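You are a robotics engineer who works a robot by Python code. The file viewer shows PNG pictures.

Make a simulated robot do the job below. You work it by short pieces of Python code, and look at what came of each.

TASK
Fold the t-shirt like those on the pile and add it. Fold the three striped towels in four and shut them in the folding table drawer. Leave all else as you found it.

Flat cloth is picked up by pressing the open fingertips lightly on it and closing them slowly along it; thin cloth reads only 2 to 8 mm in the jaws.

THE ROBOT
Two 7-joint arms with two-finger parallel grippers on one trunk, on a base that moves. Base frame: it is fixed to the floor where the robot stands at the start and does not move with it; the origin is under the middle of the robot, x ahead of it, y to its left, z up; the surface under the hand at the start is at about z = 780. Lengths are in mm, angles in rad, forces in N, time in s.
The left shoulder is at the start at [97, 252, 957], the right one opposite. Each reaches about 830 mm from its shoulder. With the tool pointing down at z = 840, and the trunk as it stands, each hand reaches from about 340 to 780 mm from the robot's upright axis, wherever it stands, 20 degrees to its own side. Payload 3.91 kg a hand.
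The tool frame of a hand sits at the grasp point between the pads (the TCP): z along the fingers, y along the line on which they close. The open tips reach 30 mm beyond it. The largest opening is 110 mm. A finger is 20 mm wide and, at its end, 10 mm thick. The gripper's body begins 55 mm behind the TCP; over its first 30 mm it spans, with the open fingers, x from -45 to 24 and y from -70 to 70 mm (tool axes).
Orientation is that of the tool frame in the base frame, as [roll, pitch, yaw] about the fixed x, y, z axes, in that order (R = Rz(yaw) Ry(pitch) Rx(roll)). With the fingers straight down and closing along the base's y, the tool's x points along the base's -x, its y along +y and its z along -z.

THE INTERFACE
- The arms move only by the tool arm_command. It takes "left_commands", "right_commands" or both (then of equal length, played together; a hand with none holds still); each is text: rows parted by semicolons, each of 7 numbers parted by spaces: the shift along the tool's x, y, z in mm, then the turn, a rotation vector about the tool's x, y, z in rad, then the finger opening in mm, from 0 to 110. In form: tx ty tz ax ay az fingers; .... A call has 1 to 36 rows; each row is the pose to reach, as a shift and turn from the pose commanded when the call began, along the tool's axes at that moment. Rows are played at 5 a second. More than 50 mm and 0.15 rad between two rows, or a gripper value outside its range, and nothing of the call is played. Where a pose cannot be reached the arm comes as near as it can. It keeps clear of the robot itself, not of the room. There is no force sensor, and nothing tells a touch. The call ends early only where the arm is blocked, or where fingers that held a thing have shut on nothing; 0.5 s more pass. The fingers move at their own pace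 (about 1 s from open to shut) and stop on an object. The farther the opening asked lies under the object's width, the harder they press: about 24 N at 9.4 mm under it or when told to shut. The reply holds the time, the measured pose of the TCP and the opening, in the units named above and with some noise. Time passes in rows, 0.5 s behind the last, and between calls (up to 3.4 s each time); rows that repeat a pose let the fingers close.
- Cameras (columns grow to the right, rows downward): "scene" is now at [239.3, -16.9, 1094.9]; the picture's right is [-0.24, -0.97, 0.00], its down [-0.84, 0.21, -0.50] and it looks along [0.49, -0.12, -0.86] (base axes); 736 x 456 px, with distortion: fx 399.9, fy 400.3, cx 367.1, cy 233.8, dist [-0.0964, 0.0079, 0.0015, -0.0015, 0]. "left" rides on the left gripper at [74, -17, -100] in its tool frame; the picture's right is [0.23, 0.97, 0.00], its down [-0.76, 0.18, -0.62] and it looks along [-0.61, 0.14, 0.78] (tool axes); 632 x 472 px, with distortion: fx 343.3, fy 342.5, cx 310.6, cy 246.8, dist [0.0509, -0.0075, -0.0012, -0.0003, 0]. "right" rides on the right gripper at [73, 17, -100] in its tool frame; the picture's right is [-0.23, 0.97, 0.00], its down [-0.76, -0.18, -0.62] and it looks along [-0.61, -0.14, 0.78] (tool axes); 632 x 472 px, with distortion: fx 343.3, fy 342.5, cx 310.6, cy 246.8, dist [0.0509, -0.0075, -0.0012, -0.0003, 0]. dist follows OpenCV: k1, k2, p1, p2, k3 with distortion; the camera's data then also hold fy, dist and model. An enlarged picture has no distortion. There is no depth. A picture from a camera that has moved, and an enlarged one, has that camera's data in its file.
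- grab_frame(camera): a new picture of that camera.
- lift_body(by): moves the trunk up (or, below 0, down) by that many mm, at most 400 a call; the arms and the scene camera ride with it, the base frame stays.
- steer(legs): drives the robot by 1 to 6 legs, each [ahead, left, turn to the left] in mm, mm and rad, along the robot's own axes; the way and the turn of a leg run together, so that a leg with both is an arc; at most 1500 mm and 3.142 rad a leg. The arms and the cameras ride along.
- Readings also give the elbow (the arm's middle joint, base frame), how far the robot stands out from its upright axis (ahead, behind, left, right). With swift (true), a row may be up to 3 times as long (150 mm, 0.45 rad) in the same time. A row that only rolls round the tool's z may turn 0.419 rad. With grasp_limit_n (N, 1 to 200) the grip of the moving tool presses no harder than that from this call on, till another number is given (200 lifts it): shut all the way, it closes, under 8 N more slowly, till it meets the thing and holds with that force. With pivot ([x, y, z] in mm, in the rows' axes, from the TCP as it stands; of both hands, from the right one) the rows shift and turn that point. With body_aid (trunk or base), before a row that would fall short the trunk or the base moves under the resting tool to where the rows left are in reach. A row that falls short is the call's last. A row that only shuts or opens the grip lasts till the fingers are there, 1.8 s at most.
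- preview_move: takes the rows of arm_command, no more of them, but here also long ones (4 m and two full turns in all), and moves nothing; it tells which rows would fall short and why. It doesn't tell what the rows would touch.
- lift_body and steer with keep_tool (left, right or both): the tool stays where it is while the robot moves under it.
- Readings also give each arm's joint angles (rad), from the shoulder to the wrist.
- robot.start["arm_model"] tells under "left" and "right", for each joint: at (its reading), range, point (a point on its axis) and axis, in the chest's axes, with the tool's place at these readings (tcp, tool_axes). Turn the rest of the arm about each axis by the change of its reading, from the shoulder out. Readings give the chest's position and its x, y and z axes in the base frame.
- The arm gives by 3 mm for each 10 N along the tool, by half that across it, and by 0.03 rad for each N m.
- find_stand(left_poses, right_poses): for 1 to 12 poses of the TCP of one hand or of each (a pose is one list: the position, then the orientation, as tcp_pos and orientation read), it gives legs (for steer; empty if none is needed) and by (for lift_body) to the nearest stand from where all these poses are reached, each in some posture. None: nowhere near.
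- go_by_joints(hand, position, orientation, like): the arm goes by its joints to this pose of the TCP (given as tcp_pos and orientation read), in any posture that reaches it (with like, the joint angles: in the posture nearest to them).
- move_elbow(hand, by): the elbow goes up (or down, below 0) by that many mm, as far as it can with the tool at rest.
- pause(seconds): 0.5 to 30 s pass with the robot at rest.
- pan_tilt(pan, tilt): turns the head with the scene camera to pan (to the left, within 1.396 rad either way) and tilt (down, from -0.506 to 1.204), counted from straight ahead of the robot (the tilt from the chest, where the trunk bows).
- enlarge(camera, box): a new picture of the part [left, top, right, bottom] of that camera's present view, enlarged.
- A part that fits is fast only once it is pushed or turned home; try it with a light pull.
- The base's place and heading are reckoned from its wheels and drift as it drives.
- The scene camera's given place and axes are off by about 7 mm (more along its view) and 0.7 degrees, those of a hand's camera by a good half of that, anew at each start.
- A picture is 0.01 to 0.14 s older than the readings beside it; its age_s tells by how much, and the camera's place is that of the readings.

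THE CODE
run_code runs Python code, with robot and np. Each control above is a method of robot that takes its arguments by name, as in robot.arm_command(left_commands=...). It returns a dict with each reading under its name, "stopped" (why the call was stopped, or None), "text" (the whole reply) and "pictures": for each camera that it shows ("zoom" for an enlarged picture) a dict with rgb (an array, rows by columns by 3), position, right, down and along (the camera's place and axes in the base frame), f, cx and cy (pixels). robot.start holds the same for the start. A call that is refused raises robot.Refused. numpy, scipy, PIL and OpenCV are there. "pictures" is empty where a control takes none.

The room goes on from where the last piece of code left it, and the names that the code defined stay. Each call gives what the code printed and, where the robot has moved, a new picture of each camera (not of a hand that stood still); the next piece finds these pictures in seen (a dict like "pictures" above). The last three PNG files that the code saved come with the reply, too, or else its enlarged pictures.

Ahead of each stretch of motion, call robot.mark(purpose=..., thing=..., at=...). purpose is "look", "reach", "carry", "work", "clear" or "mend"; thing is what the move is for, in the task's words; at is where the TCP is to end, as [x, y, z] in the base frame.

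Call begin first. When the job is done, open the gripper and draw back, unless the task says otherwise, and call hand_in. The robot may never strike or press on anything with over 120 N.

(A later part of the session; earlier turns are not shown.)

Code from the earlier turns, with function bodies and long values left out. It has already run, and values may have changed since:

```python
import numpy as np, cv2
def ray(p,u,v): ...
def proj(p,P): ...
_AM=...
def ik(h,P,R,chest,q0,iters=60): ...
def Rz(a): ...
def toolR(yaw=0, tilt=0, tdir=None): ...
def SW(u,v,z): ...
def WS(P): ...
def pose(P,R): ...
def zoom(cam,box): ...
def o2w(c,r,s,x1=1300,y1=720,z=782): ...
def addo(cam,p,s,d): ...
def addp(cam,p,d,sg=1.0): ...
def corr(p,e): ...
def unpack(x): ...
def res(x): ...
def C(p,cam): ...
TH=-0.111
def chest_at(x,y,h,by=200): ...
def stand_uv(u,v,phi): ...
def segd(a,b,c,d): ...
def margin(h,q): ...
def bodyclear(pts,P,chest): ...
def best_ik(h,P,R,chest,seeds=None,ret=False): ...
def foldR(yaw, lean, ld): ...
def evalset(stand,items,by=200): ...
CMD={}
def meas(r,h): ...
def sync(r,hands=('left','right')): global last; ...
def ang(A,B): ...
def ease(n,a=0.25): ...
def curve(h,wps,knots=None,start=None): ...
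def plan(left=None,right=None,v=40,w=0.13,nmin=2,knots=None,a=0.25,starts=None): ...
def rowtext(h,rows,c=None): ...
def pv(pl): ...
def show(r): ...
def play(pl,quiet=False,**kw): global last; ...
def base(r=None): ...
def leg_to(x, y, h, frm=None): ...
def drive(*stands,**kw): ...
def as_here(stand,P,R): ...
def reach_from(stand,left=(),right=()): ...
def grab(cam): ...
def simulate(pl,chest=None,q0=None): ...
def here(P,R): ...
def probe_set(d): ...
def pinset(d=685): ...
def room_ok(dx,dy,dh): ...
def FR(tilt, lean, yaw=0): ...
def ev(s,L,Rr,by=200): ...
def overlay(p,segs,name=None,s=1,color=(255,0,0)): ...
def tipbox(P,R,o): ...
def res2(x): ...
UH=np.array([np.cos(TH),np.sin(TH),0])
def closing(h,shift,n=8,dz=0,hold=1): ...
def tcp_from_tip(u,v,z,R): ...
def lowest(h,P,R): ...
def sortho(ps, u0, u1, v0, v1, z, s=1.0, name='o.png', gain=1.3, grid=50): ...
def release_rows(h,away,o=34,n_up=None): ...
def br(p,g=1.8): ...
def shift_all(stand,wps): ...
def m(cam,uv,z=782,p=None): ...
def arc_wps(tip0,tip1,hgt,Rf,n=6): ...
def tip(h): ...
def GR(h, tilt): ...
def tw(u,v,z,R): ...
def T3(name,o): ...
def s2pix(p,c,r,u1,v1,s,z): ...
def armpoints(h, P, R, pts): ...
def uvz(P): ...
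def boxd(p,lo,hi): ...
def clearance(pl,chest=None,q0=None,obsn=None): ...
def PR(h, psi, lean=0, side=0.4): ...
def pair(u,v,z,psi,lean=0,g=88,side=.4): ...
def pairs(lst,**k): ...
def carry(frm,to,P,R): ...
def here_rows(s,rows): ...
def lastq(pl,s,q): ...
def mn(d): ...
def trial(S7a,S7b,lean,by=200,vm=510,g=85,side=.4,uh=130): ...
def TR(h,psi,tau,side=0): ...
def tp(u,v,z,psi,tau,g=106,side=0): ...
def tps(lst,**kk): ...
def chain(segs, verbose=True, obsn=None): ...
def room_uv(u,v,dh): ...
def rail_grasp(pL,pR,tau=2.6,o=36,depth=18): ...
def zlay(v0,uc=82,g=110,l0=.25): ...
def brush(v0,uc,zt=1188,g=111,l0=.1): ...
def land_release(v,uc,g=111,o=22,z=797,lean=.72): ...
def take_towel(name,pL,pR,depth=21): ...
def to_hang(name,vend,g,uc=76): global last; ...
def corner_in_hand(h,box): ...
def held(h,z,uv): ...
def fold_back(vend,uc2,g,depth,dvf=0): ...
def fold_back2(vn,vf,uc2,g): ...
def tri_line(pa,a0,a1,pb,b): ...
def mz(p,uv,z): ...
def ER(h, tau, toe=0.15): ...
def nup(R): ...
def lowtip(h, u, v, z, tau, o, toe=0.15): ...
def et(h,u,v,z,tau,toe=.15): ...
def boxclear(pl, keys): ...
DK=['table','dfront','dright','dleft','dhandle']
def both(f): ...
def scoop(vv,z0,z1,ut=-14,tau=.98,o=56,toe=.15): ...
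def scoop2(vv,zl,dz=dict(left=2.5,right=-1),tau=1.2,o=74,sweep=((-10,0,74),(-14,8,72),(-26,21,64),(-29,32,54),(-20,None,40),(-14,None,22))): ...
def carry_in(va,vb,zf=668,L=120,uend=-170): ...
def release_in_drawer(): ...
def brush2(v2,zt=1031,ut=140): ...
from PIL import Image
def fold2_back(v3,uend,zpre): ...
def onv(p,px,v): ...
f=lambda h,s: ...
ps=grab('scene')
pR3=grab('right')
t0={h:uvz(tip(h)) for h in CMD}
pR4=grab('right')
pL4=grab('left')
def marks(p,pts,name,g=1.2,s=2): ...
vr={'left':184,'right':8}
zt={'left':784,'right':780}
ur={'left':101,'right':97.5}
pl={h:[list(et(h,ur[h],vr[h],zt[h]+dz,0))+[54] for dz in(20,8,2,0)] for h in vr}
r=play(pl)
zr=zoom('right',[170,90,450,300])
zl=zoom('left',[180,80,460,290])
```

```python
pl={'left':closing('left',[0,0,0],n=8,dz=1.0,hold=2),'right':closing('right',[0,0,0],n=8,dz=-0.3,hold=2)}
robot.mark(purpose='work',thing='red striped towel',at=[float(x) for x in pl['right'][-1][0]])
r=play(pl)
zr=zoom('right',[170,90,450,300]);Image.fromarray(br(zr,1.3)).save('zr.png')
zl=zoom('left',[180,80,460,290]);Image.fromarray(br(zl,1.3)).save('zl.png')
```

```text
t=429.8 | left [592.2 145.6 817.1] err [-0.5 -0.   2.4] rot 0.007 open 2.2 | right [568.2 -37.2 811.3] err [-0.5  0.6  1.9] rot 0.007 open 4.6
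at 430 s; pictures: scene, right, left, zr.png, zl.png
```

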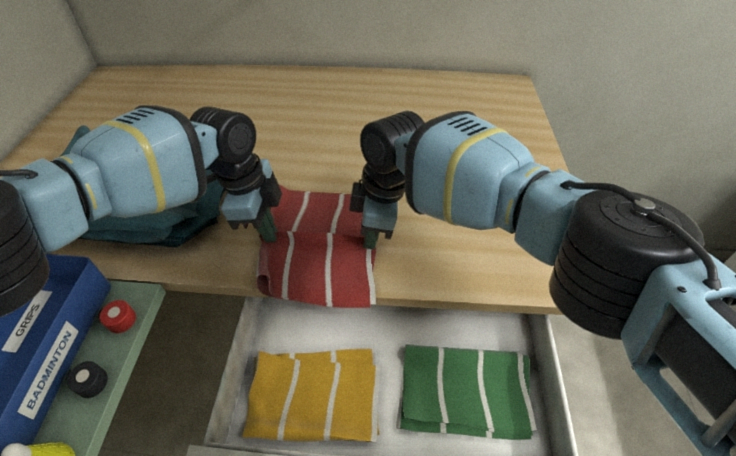

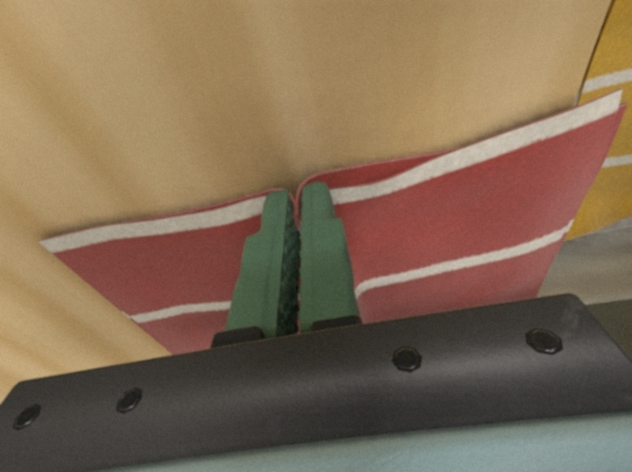

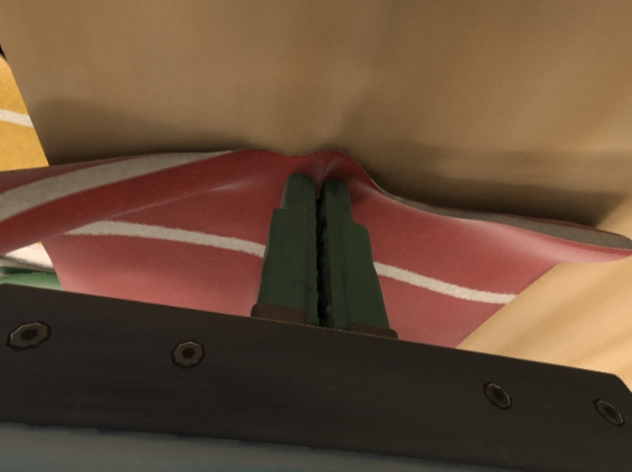

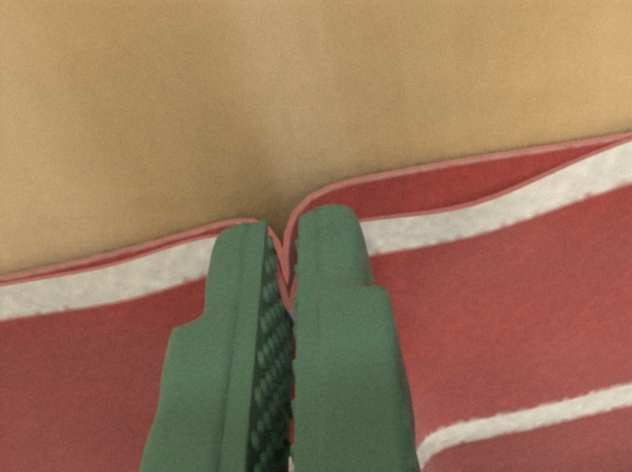

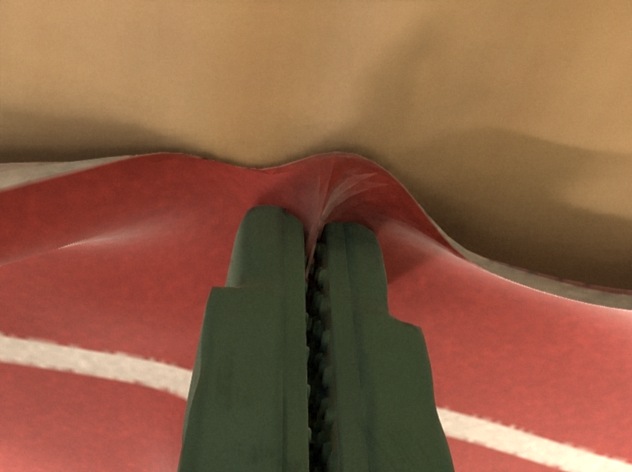

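```python
pl=plan(**both(lambda h:[et(h,ur[h]-3,vr[h],820,0.02),et(h,ur[h]-18,vr[h],885,.1),et(h,ur[h]-45,vr[h],938,.2)]),v=18,a=.3)
print(pv(pl),len(pl['left']),mn(clearance(pl)))
robot.mark(purpose='work',thing='red striped towel',at=[float(x) for x in pl['right'][-1][0]])
r=play(pl)
zs=zoom('scene',[200,140,420,310]);Image.fromarray(br(zs,1.5)).save('zs.png')
zr=zoom('right',[150,20,490,275]);Image.fromarray(br(zr,1.3)).save('zr.png')
zl=zoom('left',[150,20,490,275]);Image.fromarray(br(zl,1.3)).save('zl.png')
```

```text
every row is in reach 13 {'l:pile': 18, 'l:table': 3, 'r:table': -1}
t=432.8 | left [541.2 151.4 968.1] err [-0.9  0.1  1. ] rot 0.004 open 2.2 | right [517.4 -32.  967.4] err [-0.7  0.2  0.3] rot 0.004 open 4.4
at 434 s; pictures: scene, right, left, zs.png, zr.png, zl.png
```

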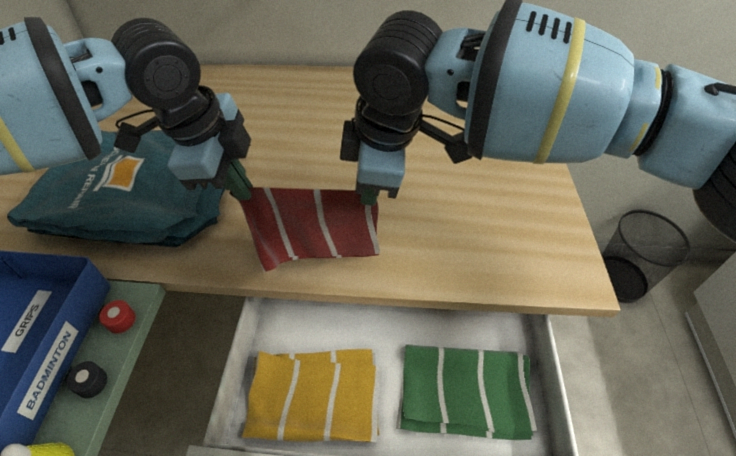

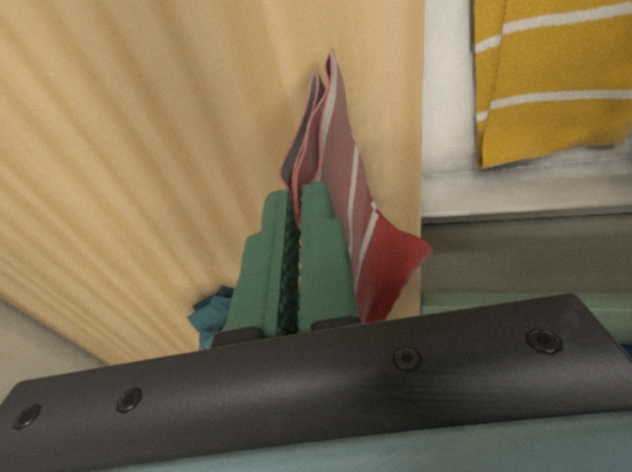

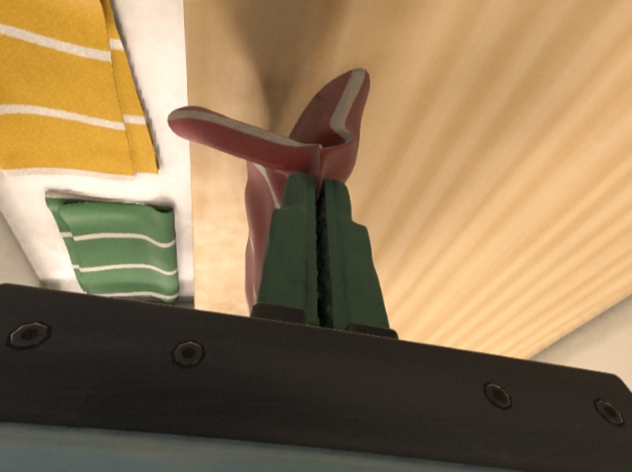

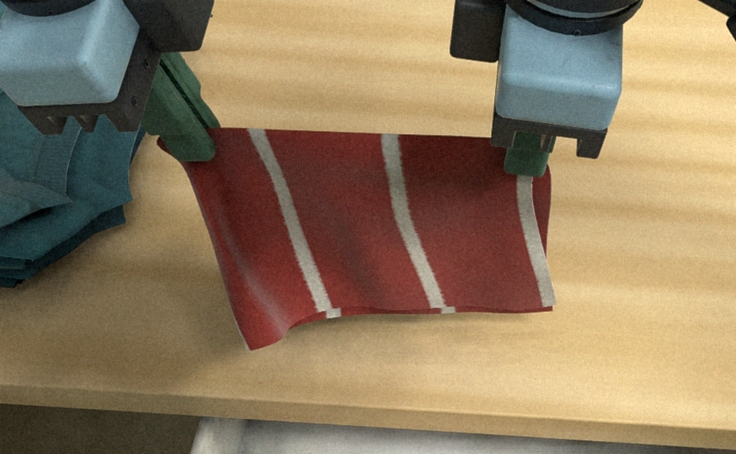

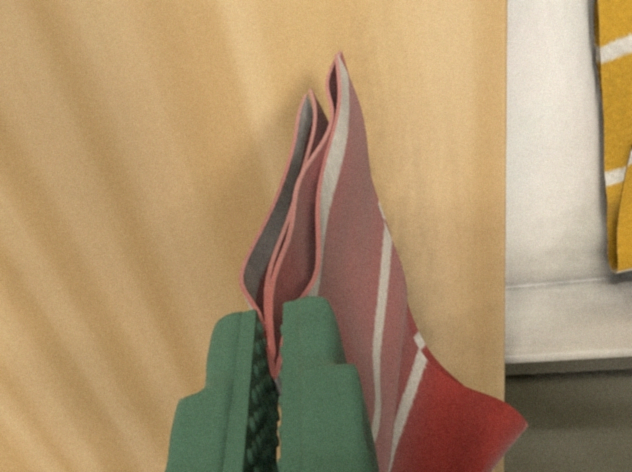

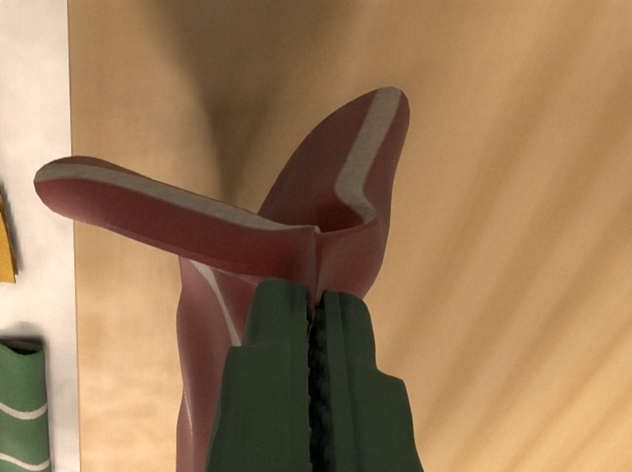

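```python
ZS=C(zs,'scene');ZL=C(zl,'left');ZR=C(zr,'right')
T3('R near bottom',[(ZR,340,53),(ZS,554,307)]);T3('L flare',[(ZL,36,180),(ZS,250,350)]);T3('L flare b',[(ZR,527,425),(ZS,250,350)]);T3('s1',[(ZR,420,343),(ZS,333,316)])
print(uvz(tip('left')),uvz(tip('right')))
for u0,v0 in((-660,-46),(-660,-110),(-630,-110),(-690,-110)):
    s=stand_uv(u0,v0,0);ch=chest_at(*s,by=200);out=[]
    for h,u,v,z,tau in(('left',-44,-66,830,.35),('left',-172,-66,708,.1),('right',-44,-242,830,.35),('right',-172,-242,708,.1),('left',-265,-38,728,.3),('left',-140,-38,728,.8),('left',0,-38,728,1.1),('right',-265,-38,728,.3),('right',0,-38,728,1.1)):
        bi=best_ik(h,*et(h,u,v,z,tau),ch);out.append(None if bi is None else round(float(bi[0]),2))
    print(u0,v0,out)
```

```text
R near bottom [49.4 -8.2] 814 [0.3, 0.3]
L flare [ -9.9 158.1] 841 [2.6, 2.6]
L flare b [-11.3 159.7] 838 [1.5, 1.5]
s1 [ 35.4 125.5] 812 [0.4, 0.4]
[ 56. 184. 938.] [ 52.5   8.  938. ]
-660 -46 [0.56, 0.61, 0.86, 0.81, 0.55, 0.66, 0.56, 0.58, 0.51]
-660 -110 [0.73, 0.72, 0.83, 0.84, 0.43, 0.66, 0.71, 0.52, 0.31]
-630 -110 [0.74, 0.69, 0.8, 0.73, 0.35, 0.58, 0.67, 0.51, 0.34]
-690 -110 [0.68, 0.74, 0.85, 0.85, 0.52, 0.75, 0.69, 0.52, 0.26]
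at 434 s; pictures: none, as the robot has not moved
```

```python
o_,d_=ray(ZL,392,90)
for t in (200,215,230,245,260):
    X=o_+d_/np.linalg.norm(d_)*t;print(uvz(X),round(float(np.linalg.norm(X-tip('left')))))
o_,d_=ray(ZR,310,92)
for t in (230,245,260):
    X=o_+d_/np.linalg.norm(d_)*t;print('R',uvz(X),round(float(np.linalg.norm(X-tip('right')))))
ps=grab('scene')
for nm,px,z in(('g far left',(405,346),688),('g far right',(529,353),688),('g near left',(400,431),675),('g near right',(531,439),675)): print(nm,mz(ps,px,z))
```

```text
[ 88.2 211.1 868. ] 82
[ 93.5 206.7 854.7] 94
[ 98.9 202.2 841.4] 107
[104.2 197.8 828.1] 121
[109.6 193.3 814.8] 135
R [ 57.2  -5.9 834.7] 104
R [ 60.3  -0.7 821. ] 118
R [ 63.4   4.6 807.3] 131
g far left [-44.2 -58.5]
g far right [ -46.2 -269.2]
g near left [-178.3  -53.5]
g near right [-181.6 -254. ]
at 437 s; pictures: none, as the robot has not moved
```

```python
s=stand_uv(-690,-115,0);ch=chest_at(*s,by=200)
vg={'left':-68,'right':-243}
way=[(-318,848,.05),(-255,836,.05),(-190,801,.05),(-130,773,.08),(-103,742,.1),(-78,709,.12)]
for h in vg:
    print(h,[None if (bi:=best_ik(h,*et(h,u,vg[h],z,tau),ch)) is None else (round(float(bi[0]),2),round(float(bi[1][3]),2)) for u,z,tau in way])
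print(_AM['left']['rng'])
```

```text
left [(0.36, 2.15), (0.59, 1.93), (0.72, 1.64), (0.7, 1.35), (0.65, 1.16), (0.56, 0.94)]
right [(0.25, 2.27), (0.48, 2.03), (0.71, 1.74), (0.73, 1.46), (0.81, 1.28), (0.76, 1.08)]
[[-1.2  3. ]
 [-0.4  2.6]
 [-2.6  2.6]
 [ 0.   2.5]
 [-2.9  2.9]
 [-2.   2. ]
 [-3.   3. ]]
at 437 s; pictures: none, as the robot has not moved
```

```python
robot.mark(purpose='carry',thing='red striped towel',at=[float(x) for x in et('right',-78,-243,709,.12)[0]])
drive(s)
print(WS(np.array(base()[:2])),base()[2]-TH,uvz(tip('left')),uvz(tip('right')))
ps=grab('scene')
sortho([ps],-350,100,-350,300,753,1.5,name='o.png')
```

```text
base [-229.7, -69.8, -0.118] wanted [-227.092, -68.359, -0.111] None []
[-692.4 -116.7] -0.006999999999999992 [-94.5  65.9 938.3] [-108.3 -109.4  938.2]
at 440 s; pictures: scene, right, left, o.png
```

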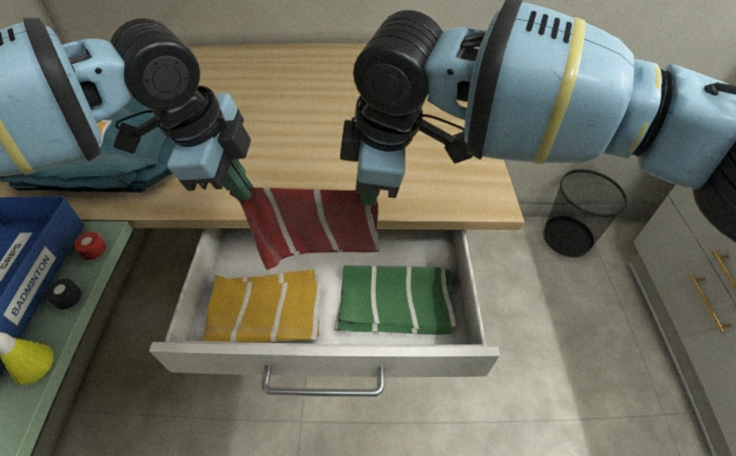

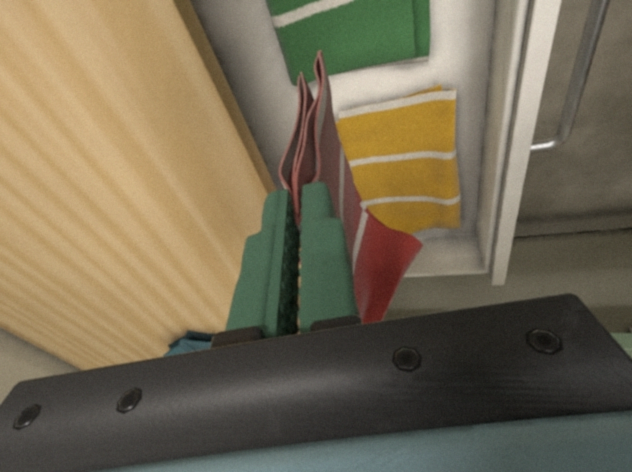

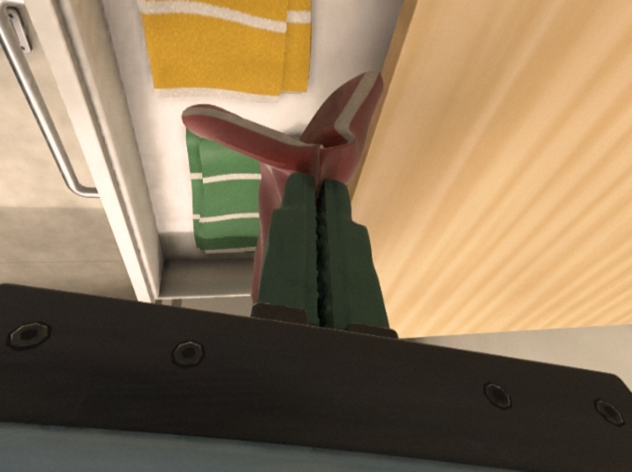

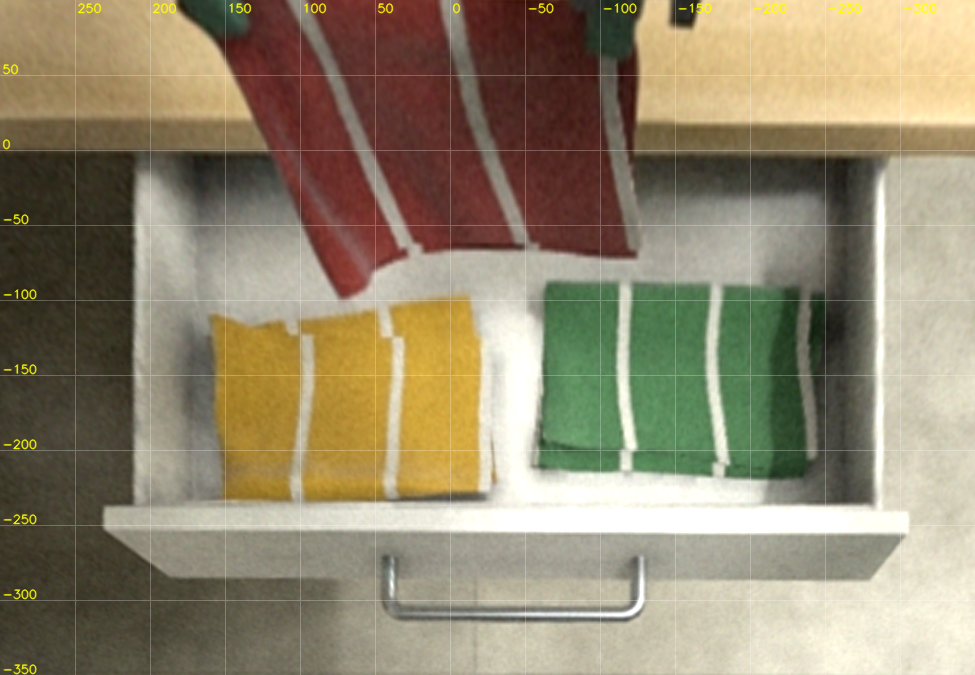

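```python
t0={h:uvz(tip(h)) for h in CMD}
f=lambda h,s_:t0[h][1]+(vg[h]-t0[h][1])*s_
plA=plan(**both(lambda h:[et(h,-215,f(h,.65),930,.12),et(h,-305,f(h,.97),902,.05),et(h,-320,vg[h],858,.05),et(h,-308,vg[h],843,.05)]),v=26,a=.35)
st={h:plA[h][-1] for h in plA}
plB=plan(**both(lambda h:[et(h,-255,vg[h],834,.05),et(h,-190,vg[h],801,.05),et(h,-155,vg[h],783,.07)]),v=18,a=.25,starts=st)
pl={h:plA[h]+plB[h] for h in plA}
print(pv(pl),len(plA['left']),len(pl['left']),boxclear(pl,DK),mn(clearance(pl,obsn=['shuttle','side','case'])))
```

```text
every row is in reach 19 31 {} {}
at 443 s; pictures: scene
```

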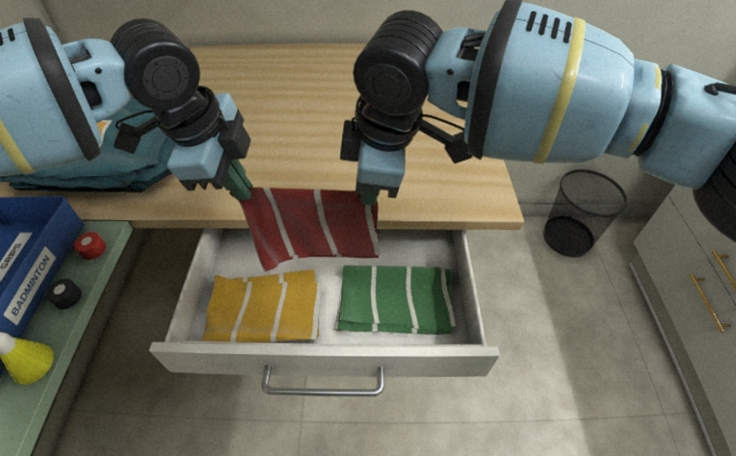

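```python
robot.mark(purpose='carry',thing='red striped towel',at=[float(x) for x in et('right',-78,-243,709,.12)[0]])
r=play(pl)
zs=zoom('scene',[280,230,520,410]);Image.fromarray(br(zs,1.5)).save('zs.png')
zr=zoom('right',[220,20,560,275]);Image.fromarray(br(zr,1.3)).save('zr.png')
zl=zoom('left',[40,20,380,275]);Image.fromarray(br(zl,1.3)).save('zl.png')
print(uvz(np.array(r['left_elbow'])),uvz(np.array(r['right_elbow'])))
```

```text
t=449.7 | left [307.6 -76.  812.8] err [-0.7  0.2  0.2] rot 0.001 open 2.2 | right [ 287.  -259.1  812.7] err [-0.9 -0.   0.1] rot 0.005 open 4.4 
[-312.8  221.2 1097.1] [-343.1 -517.8 1084. ]
at 451 s; pictures: scene, right, left, zs.png, zr.png, zl.png
```

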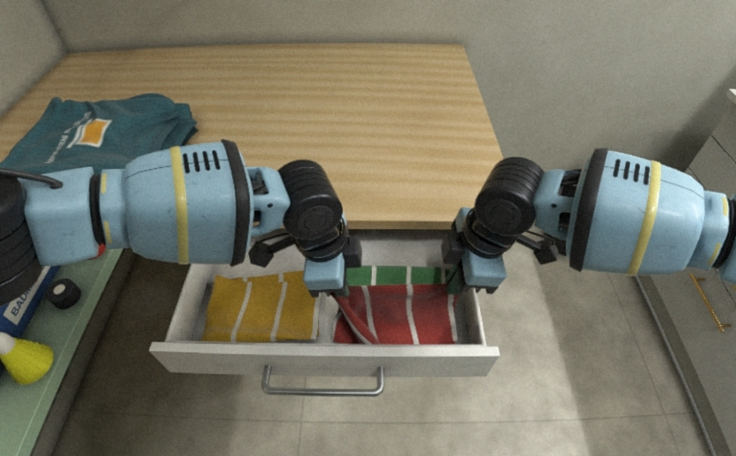

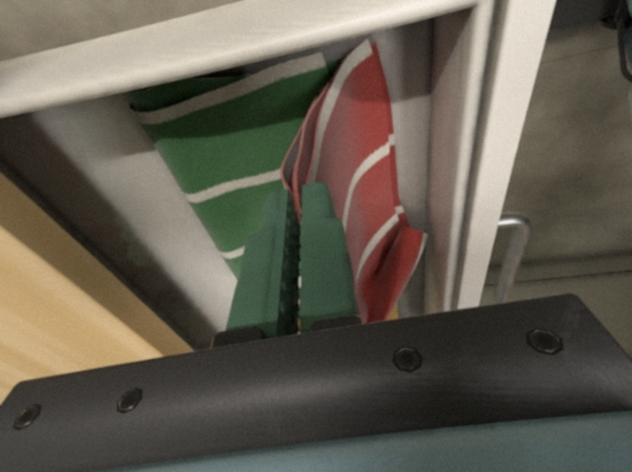

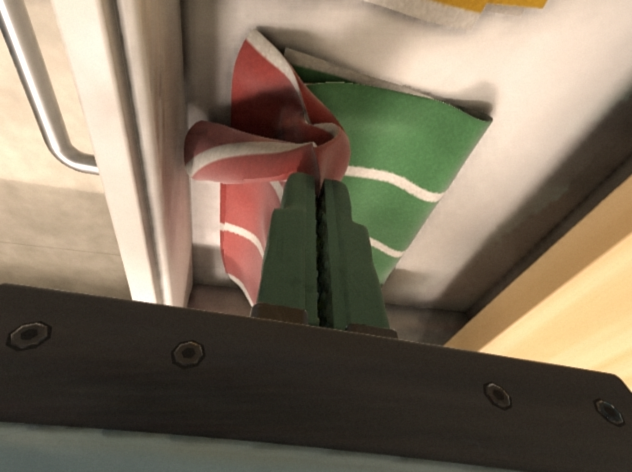

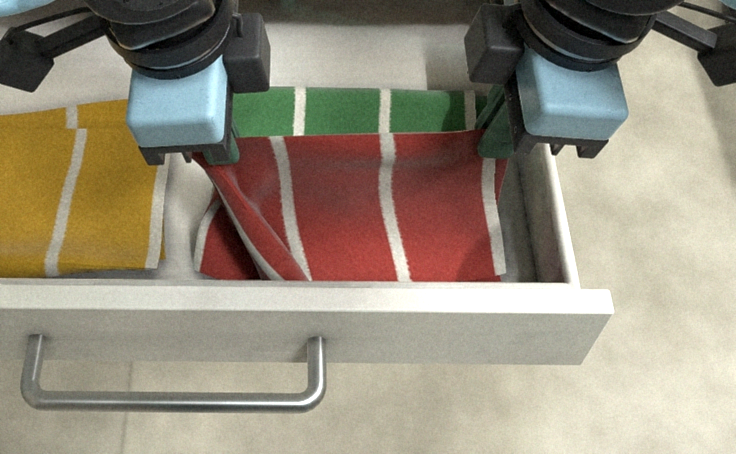

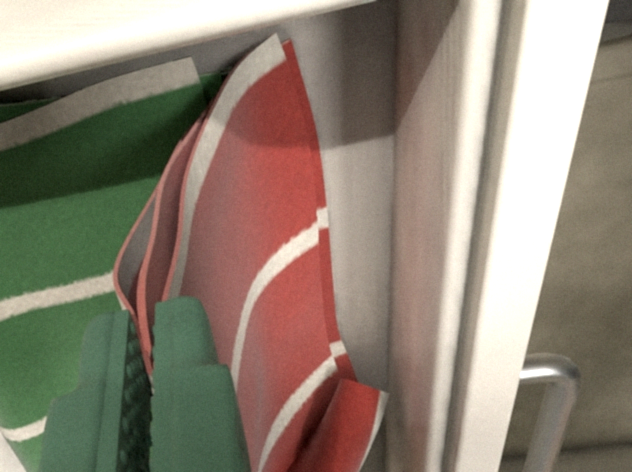

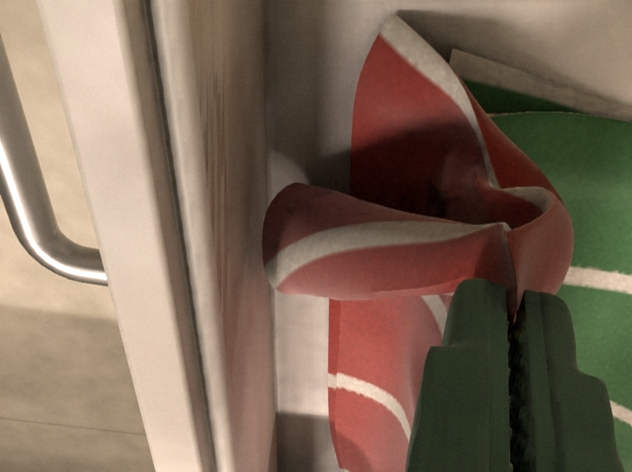

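```python
ZS=C(zs,'scene');ZL=C(zl,'left');ZR=C(zr,'right')
T3('flap tip',[(ZL,272,284),(ZR,388,394)])
print('ends',mz(ZR,(290,42),676),mz(ZR,(328,215),676),mz(ZL,(392,14),676),mz(ZL,(329,382),676),'green',mz(ZR,(192,58),678),mz(ZL,(453,49),676))
plC=plan(**both(lambda h:[et(h,-125,vg[h],762,.09),et(h,-101,vg[h],737,.1),et(h,-80,vg[h],710,.12)]),v=15,a=.25)
print(pv(plC),boxclear(plC,DK))
```

```text
flap tip [-221.6 -128.2] 703 [2.7, 2.7]
ends [-198.3 -262.1] [-206.7 -200.4] [-188.3  -43.8] [-200.  -198.8] green [-168.4 -264.8] [-169.2  -49.2]
every row is in reach {'l:table': 22, 'r:table': 22, 'r:dright': 22}
at 454 s; pictures: scene
```

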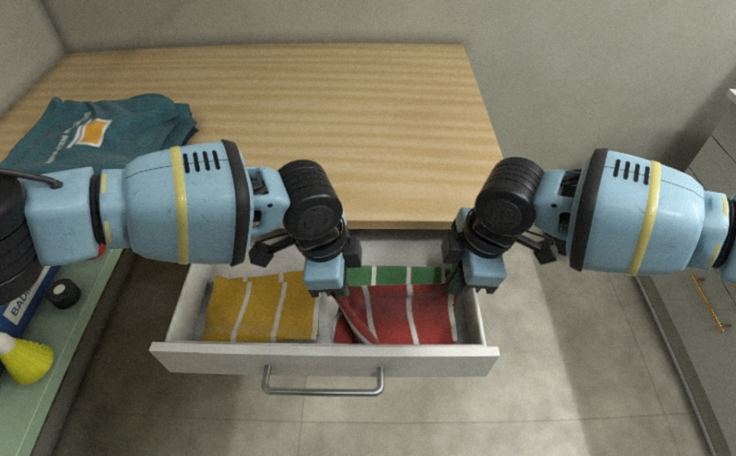

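```python
plC=plan(**both(lambda h:[et(h,-120,vg[h],765,.09),et(h,-96,vg[h],739,.11),et(h,-74,vg[h],711,.14)]),v=15,a=.25)
print(pv(plC),boxclear(plC,DK))
r=play(plC)
zs=zoom('scene',[290,230,500,370]);Image.fromarray(br(zs,1.5)).save('zs.png')
zr=zoom('right',[220,20,600,305]);Image.fromarray(br(zr,1.3)).save('zr.png')
zl=zoom('left',[20,20,400,305]);Image.fromarray(br(zl,1.3)).save('zl.png')
```

```text
every row is in reach {'l:table': 22, 'r:table': 22, 'r:dright': 22}
t=460.0 | left [386.  -85.1 740.6] err [-0.7 -0.1  0.2] rot 0.003 open 2.2 | right [ 365.9 -267.4  740.6] err [-0.4  0.4  0.2] rot 0.005 open 4.2
at 460 s; pictures: scene, right, left, zs.png, zr.png, zl.png
```

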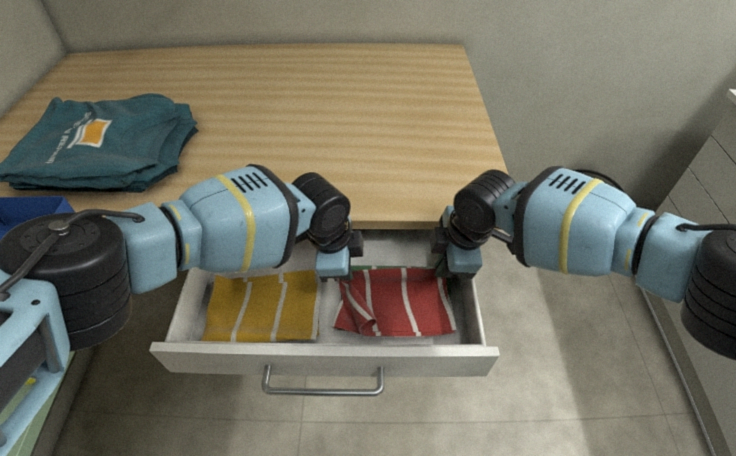

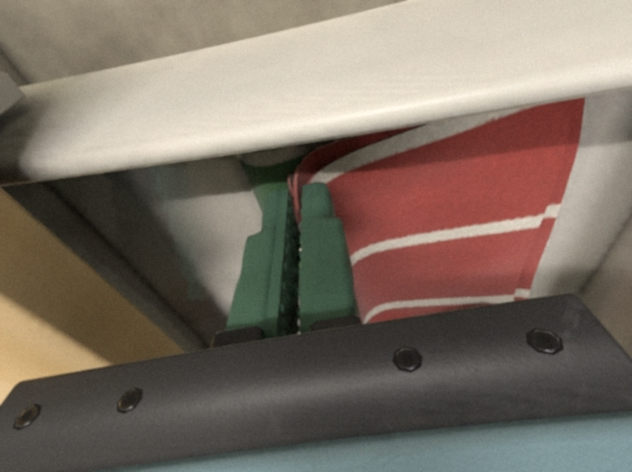

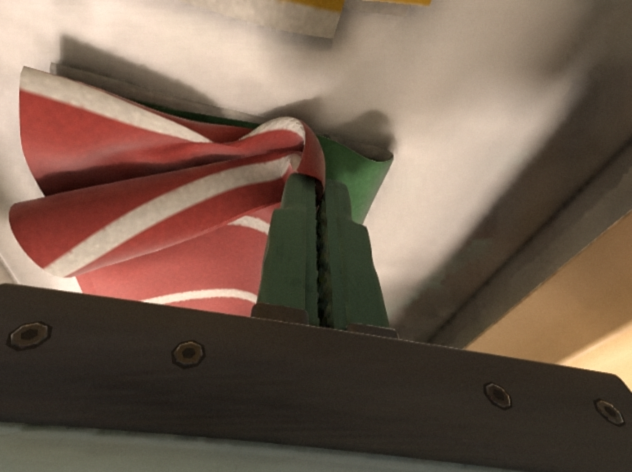

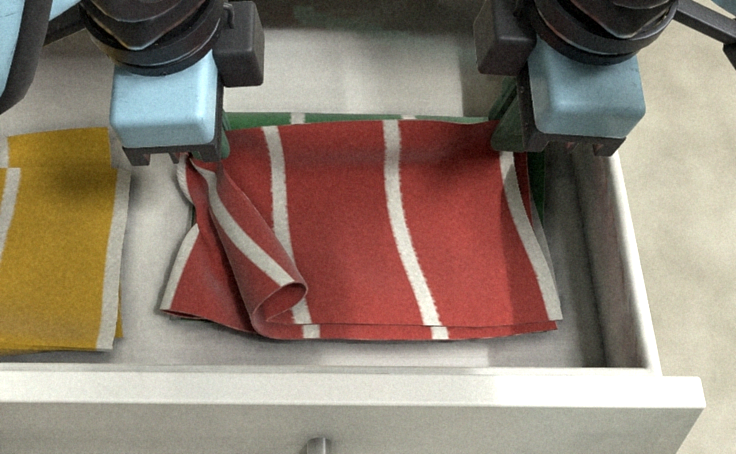

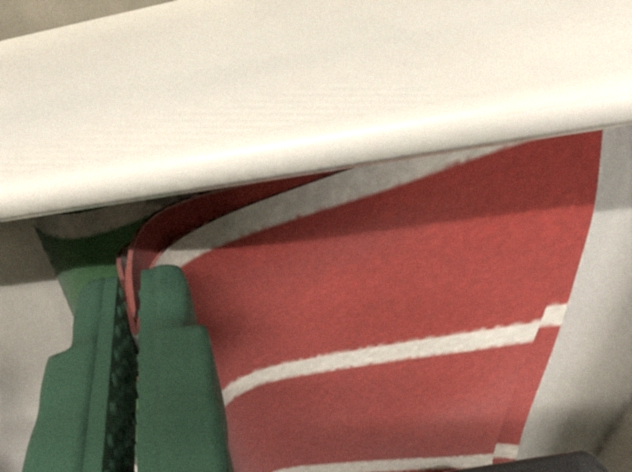

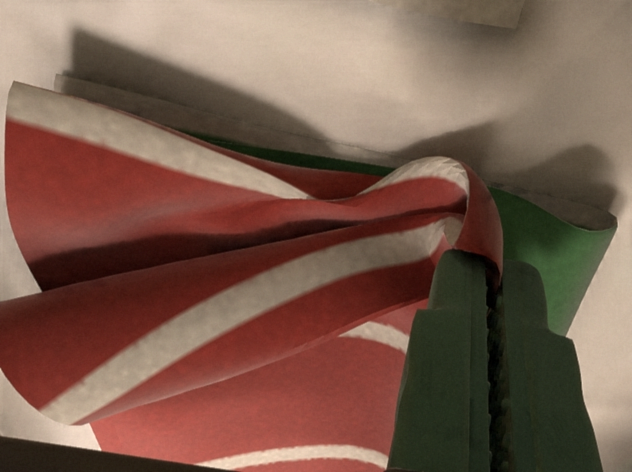

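```python
pl={h:[[CMD[h][0]+UH*du+[0,0,dz],CMD[h][1],o] for du,dz,o in((0,2,14),(4,6,26),(13,15,30),(17,36,32),(6,66,36))] for h in CMD}
print(pv(pl),boxclear(pl,DK))
robot.mark(purpose='clear',thing='red striped towel',at=[float(x) for x in pl['right'][-1][0]])
r=play(pl)
zs=zoom('scene',[290,230,500,370]);Image.fromarray(br(zs,1.5)).save('zs.png')
zr=zoom('right',[180,20,560,305]);Image.fromarray(br(zr,1.3)).save('zr.png')
zl=zoom('left',[40,0,420,285]);Image.fromarray(br(zl,1.3)).save('zl.png')
```

```text
every row is in reach {'l:table': 17, 'r:table': 17, 'r:dright': 22}
t=461.8 | left [392.1 -85.4 806.4] err [-0.6  0.2  0. ] rot 0.003 open 35.5 | right [ 371.7 -268.8  806.7] err [-0.6 -0.3  0.3] rot 0.003 open 36.4
at 462 s; pictures: scene, right, left, zs.png, zr.png, zl.png
```

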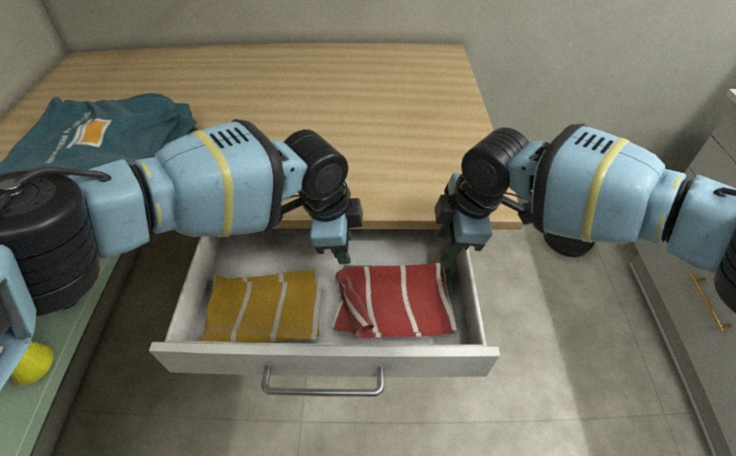

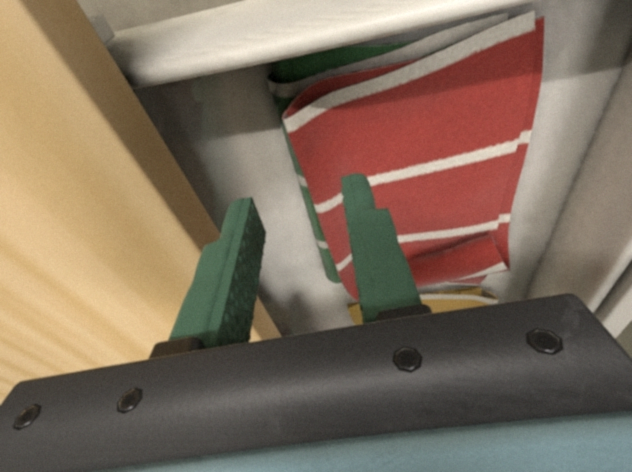

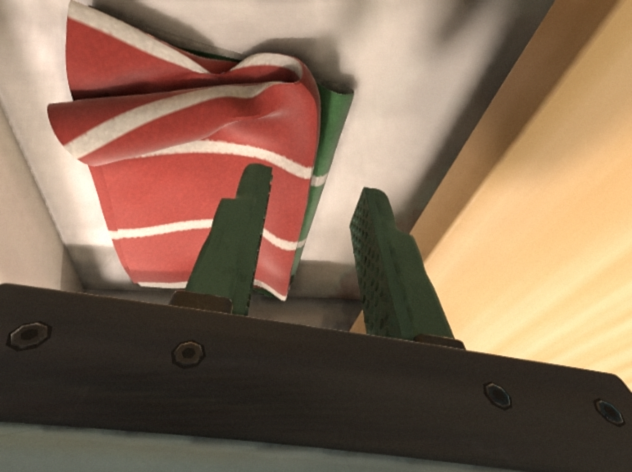

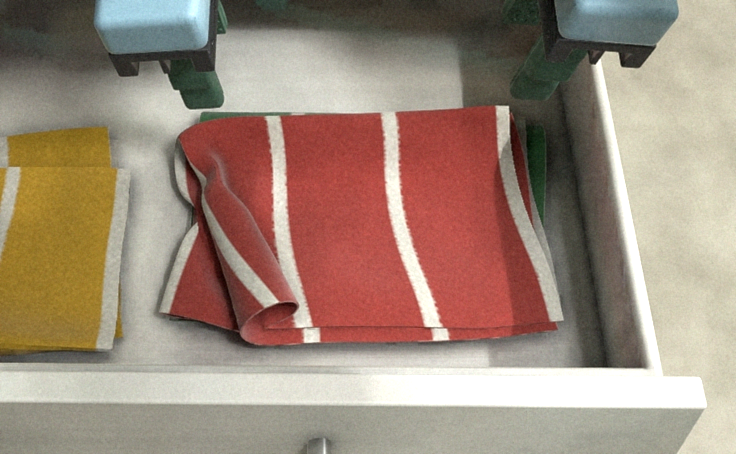

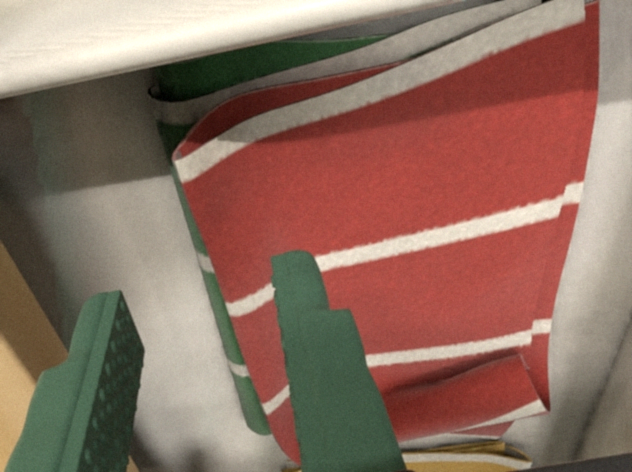

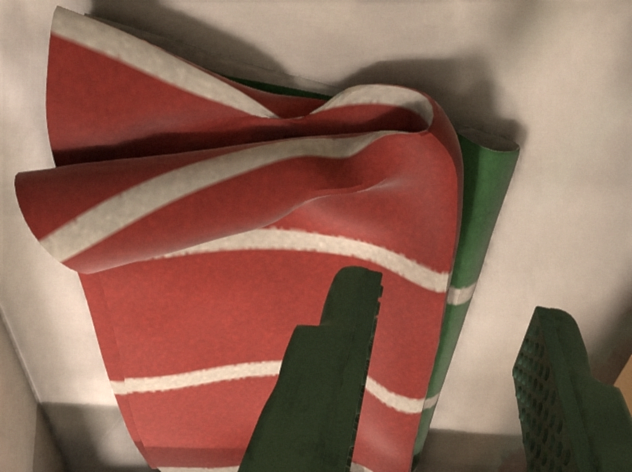

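```python
ZS=C(zs,'scene');ZL=C(zl,'left');ZR=C(zr,'right')
T3('inner tip',[(ZS,298,309),(ZL,82,272),(ZR,522,352)])
T3('inner tip LR',[(ZL,82,272),(ZR,522,352)])
T3('stripe on roll',[(ZS,270,304),(ZL,48,248),(ZR,545,405)])
T3('outer',[(ZS,241,332),(ZL,17,178)])
T3('s2 end top',[(ZS,433,326),(ZL,120,386),(ZR,563,207)])
T3('s2 end top LR',[(ZL,120,386),(ZR,563,207)])
T3('bottom left corner',[(ZS,161,312),(ZL,56,6)])
T3('s1 fold',[(ZS,273,116),(ZL,447,282),(ZR,268,410)])
T3('s2 fold',[(ZS,389,113),(ZL,424,405),(ZR,228,310)])
for px in((200,243),(260,238),(330,241),(400,262)): print('s1',uvz(tri_line(ZS,(277,200),(289,275),ZL,px)))
for px in((380,360),(450,350),(525,338)): print('s1R',uvz(tri_line(ZS,(285,260),(304,325),ZR,px)))
for px in((160,258),(220,240),(275,222)): print('roll inner edge',uvz(tri_line(ZS,(298,309),(232,190),ZL,px)))
```

```text
inner tip [-178.2 -122.5] 696 [4.9, 3.7, 3.5]
inner tip LR [-178.6 -126.8] 696 [1.6, 1.6]
stripe on roll [-183.5 -105.6] 712 [3.0, 2.4, 2.8]
outer [-191.3  -89.2] 700 [2.3, 2.3]
s2 end top [-182.1 -193.7] 687 [3.0, 2.4, 2.1]
s2 end top LR [-181.9 -196.1] 687 [1.2, 1.2]
bottom left corner [-173.9  -44.1] 686 [1.3, 1.3]
s1 fold [ -54.6 -104.6] 703 [1.2, 4.4, 4.0]
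s2 fold [ -49.3 -174.3] 702 [2.2, 5.0, 3.2]
s1 [-140.  -110.7  692.8]
s1 [-119.7 -108.2  688.2]
s1 [ -94.4 -104.5  689.5]
s1 [-69.4 -99.8 704.4]
s1R [-116.6 -105.8  674.2]
s1R [-150.  -113.8  678.6]
s1R [-182.1 -121.6  682.1]
roll inner edge [-142.9  -90.1  733.5]
roll inner edge [-126.4  -82.2  732.3]
roll inner edge [-111.5  -75.5  729.7]
at 462 s; pictures: none, as the robot has not moved
```

```python
ps=grab('scene');print('cabinet',mz(ps,(632,266),0),mz(ps,(710,455),0),mz(ps,(730,92),900))
L=lambda u,v,z,o=14,toe=0.:et('left',u,v,z,.04,toe)+(o,)
p1=plan(left=[et('left',-120,-110,765,.08,.08)+(24,),L(-164,-148,725),L(-166,-146,697)],right=[et('right',-110,-280,830,.2)+(45,),et('right',-170,-330,875,.27)+(55,),et('right',-200,-350,890,.3)+(60,)],v=24,a=.3)
sw=[list(L(*p)) for p in((-166,-141,694),(-166,-134,696),(-166,-123,704),(-167,-108,713),(-168,-92,716),(-169,-76,715),(-170,-61,713),(-170,-48,716),(-170,-38,730),(-172,-32,752))]
print(pv(p1),len(p1['left']),boxclear(p1,DK),boxclear({'left':sw},DK))
```

```text
cabinet [  450.  -1224.9] [ -297.2 -1202.6] [ 297.1 -953.3]
every row is in reach 12 {} {'l:dfront': 23}
at 462 s; pictures: scene
```

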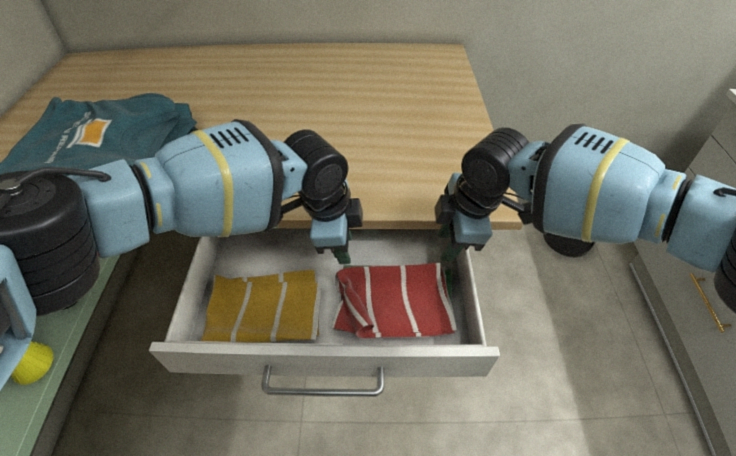

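```python
robot.mark(purpose='mend',thing='red striped towel',at=[float(x) for x in sw[-1][0]])
r=play(p1)
zs=zoom('scene',[290,230,500,370]);Image.fromarray(br(zs,1.5)).save('zs.png')
zl=zoom('left',[140,40,480,295]);Image.fromarray(br(zl,1.3)).save('zl.png')
```

```text
t=464.6 | left [ 288.6 -157.6  727.4] err [-0.5 -0.5  0.4] rot 0.002 open 13.6 | right [ 224.6 -359.7  918.6] err [-0.1 -0.   0.3] rot 0.002 open 59.3
at 465 s; pictures: scene, right, left, zs.png, zl.png
```

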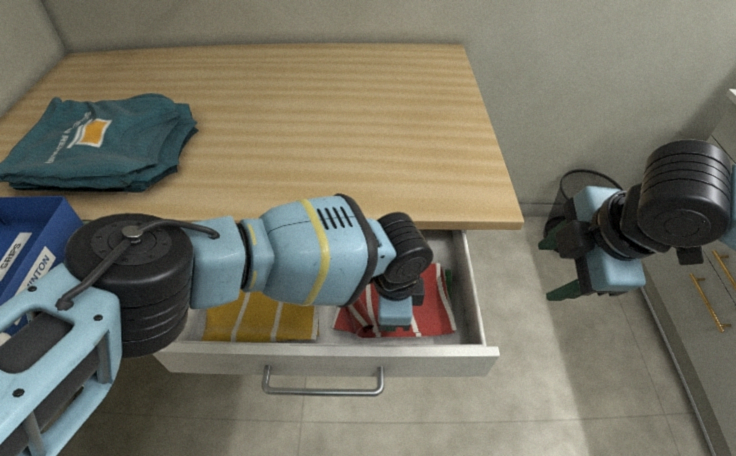

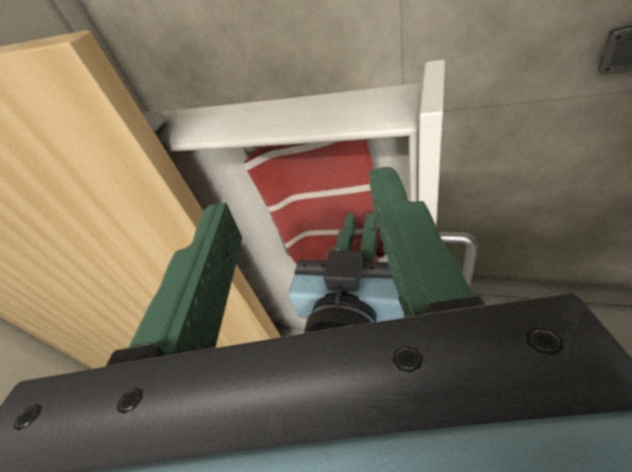

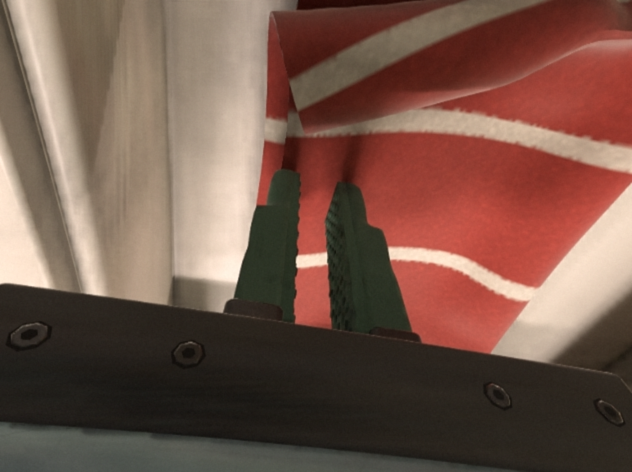

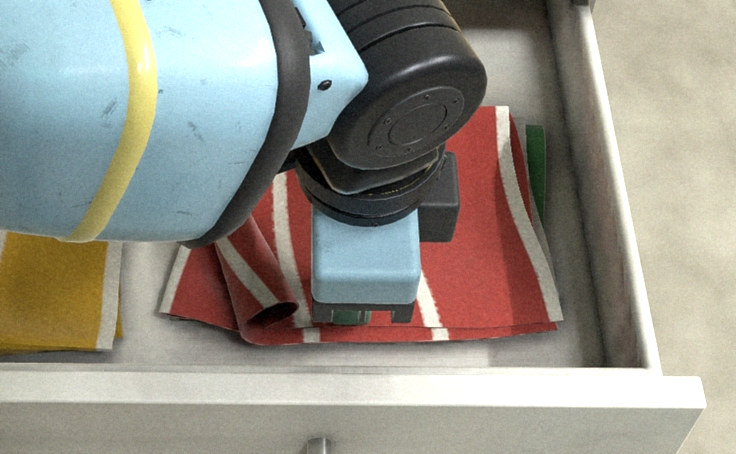

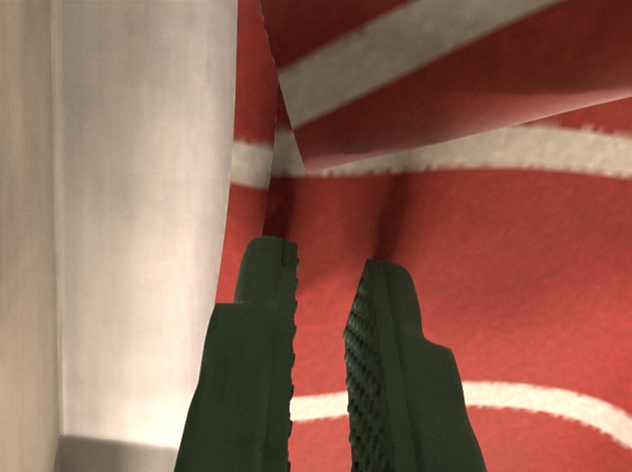

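```python
ZL5=C(zl,'left')
T3('lip',[(ZL,82,272),(ZL5,306,170)]);T3('stripe on roll',[(ZL,48,248),(ZL5,286,98)])
pL5=grab('left')
T3('s2 fold',[(ZL,424,405),(pL5,529,294)])
for px in((130,386),(200,376),(270,368)): print('s2',uvz(tri_line(ZL5,(300,408),(450,393),ZL,px)))
print(uvz(tip('left')))
```

```text
lip [-174.9 -117.2] 709 [0.1, 0.1]
stripe on roll [-180.9 -105.2] 714 [0.4, 0.4]
s2 fold [ -44.5 -176.9] 702 [0.2, 0.2]
s2 [-174.2 -188.9  693. ]
s2 [-144.4 -177.9  694.1]
s2 [-113.  -144.2  719.7]
[-166. -146.  697.]
at 465 s; pictures: none, as the robot has not moved
```

```python
sw=[list(L(*p)) for p in((-159,-137,697),(-157,-126,698),(-157,-114,705),(-158,-100,713),(-159,-85,716),(-160,-70,715),(-161,-56,713),(-162,-44,716),(-163,-35,730),(-166,-30,756))]
print(pv({'left':sw}),boxclear({'left':sw},DK))
r=play({'left':sw})
zs=zoom('scene',[290,230,500,370]);Image.fromarray(br(zs,1.5)).save('zs.png')
zr=zoom('right',[220,110,420,290]);Image.fromarray(br(zr,1.3)).save('zr.png')
```

```text
every row is in reach {}
t=467.1 | left [300.6 -41.8 786.8] err [-1.3 -0.   0.8] rot 0.002 open 13.6 | right [ 224.4 -359.9  918.1] err [-0.3 -0.2 -0.2] rot 0.004 open 59.3
at 467 s; pictures: scene, left, zs.png, zr.png
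```

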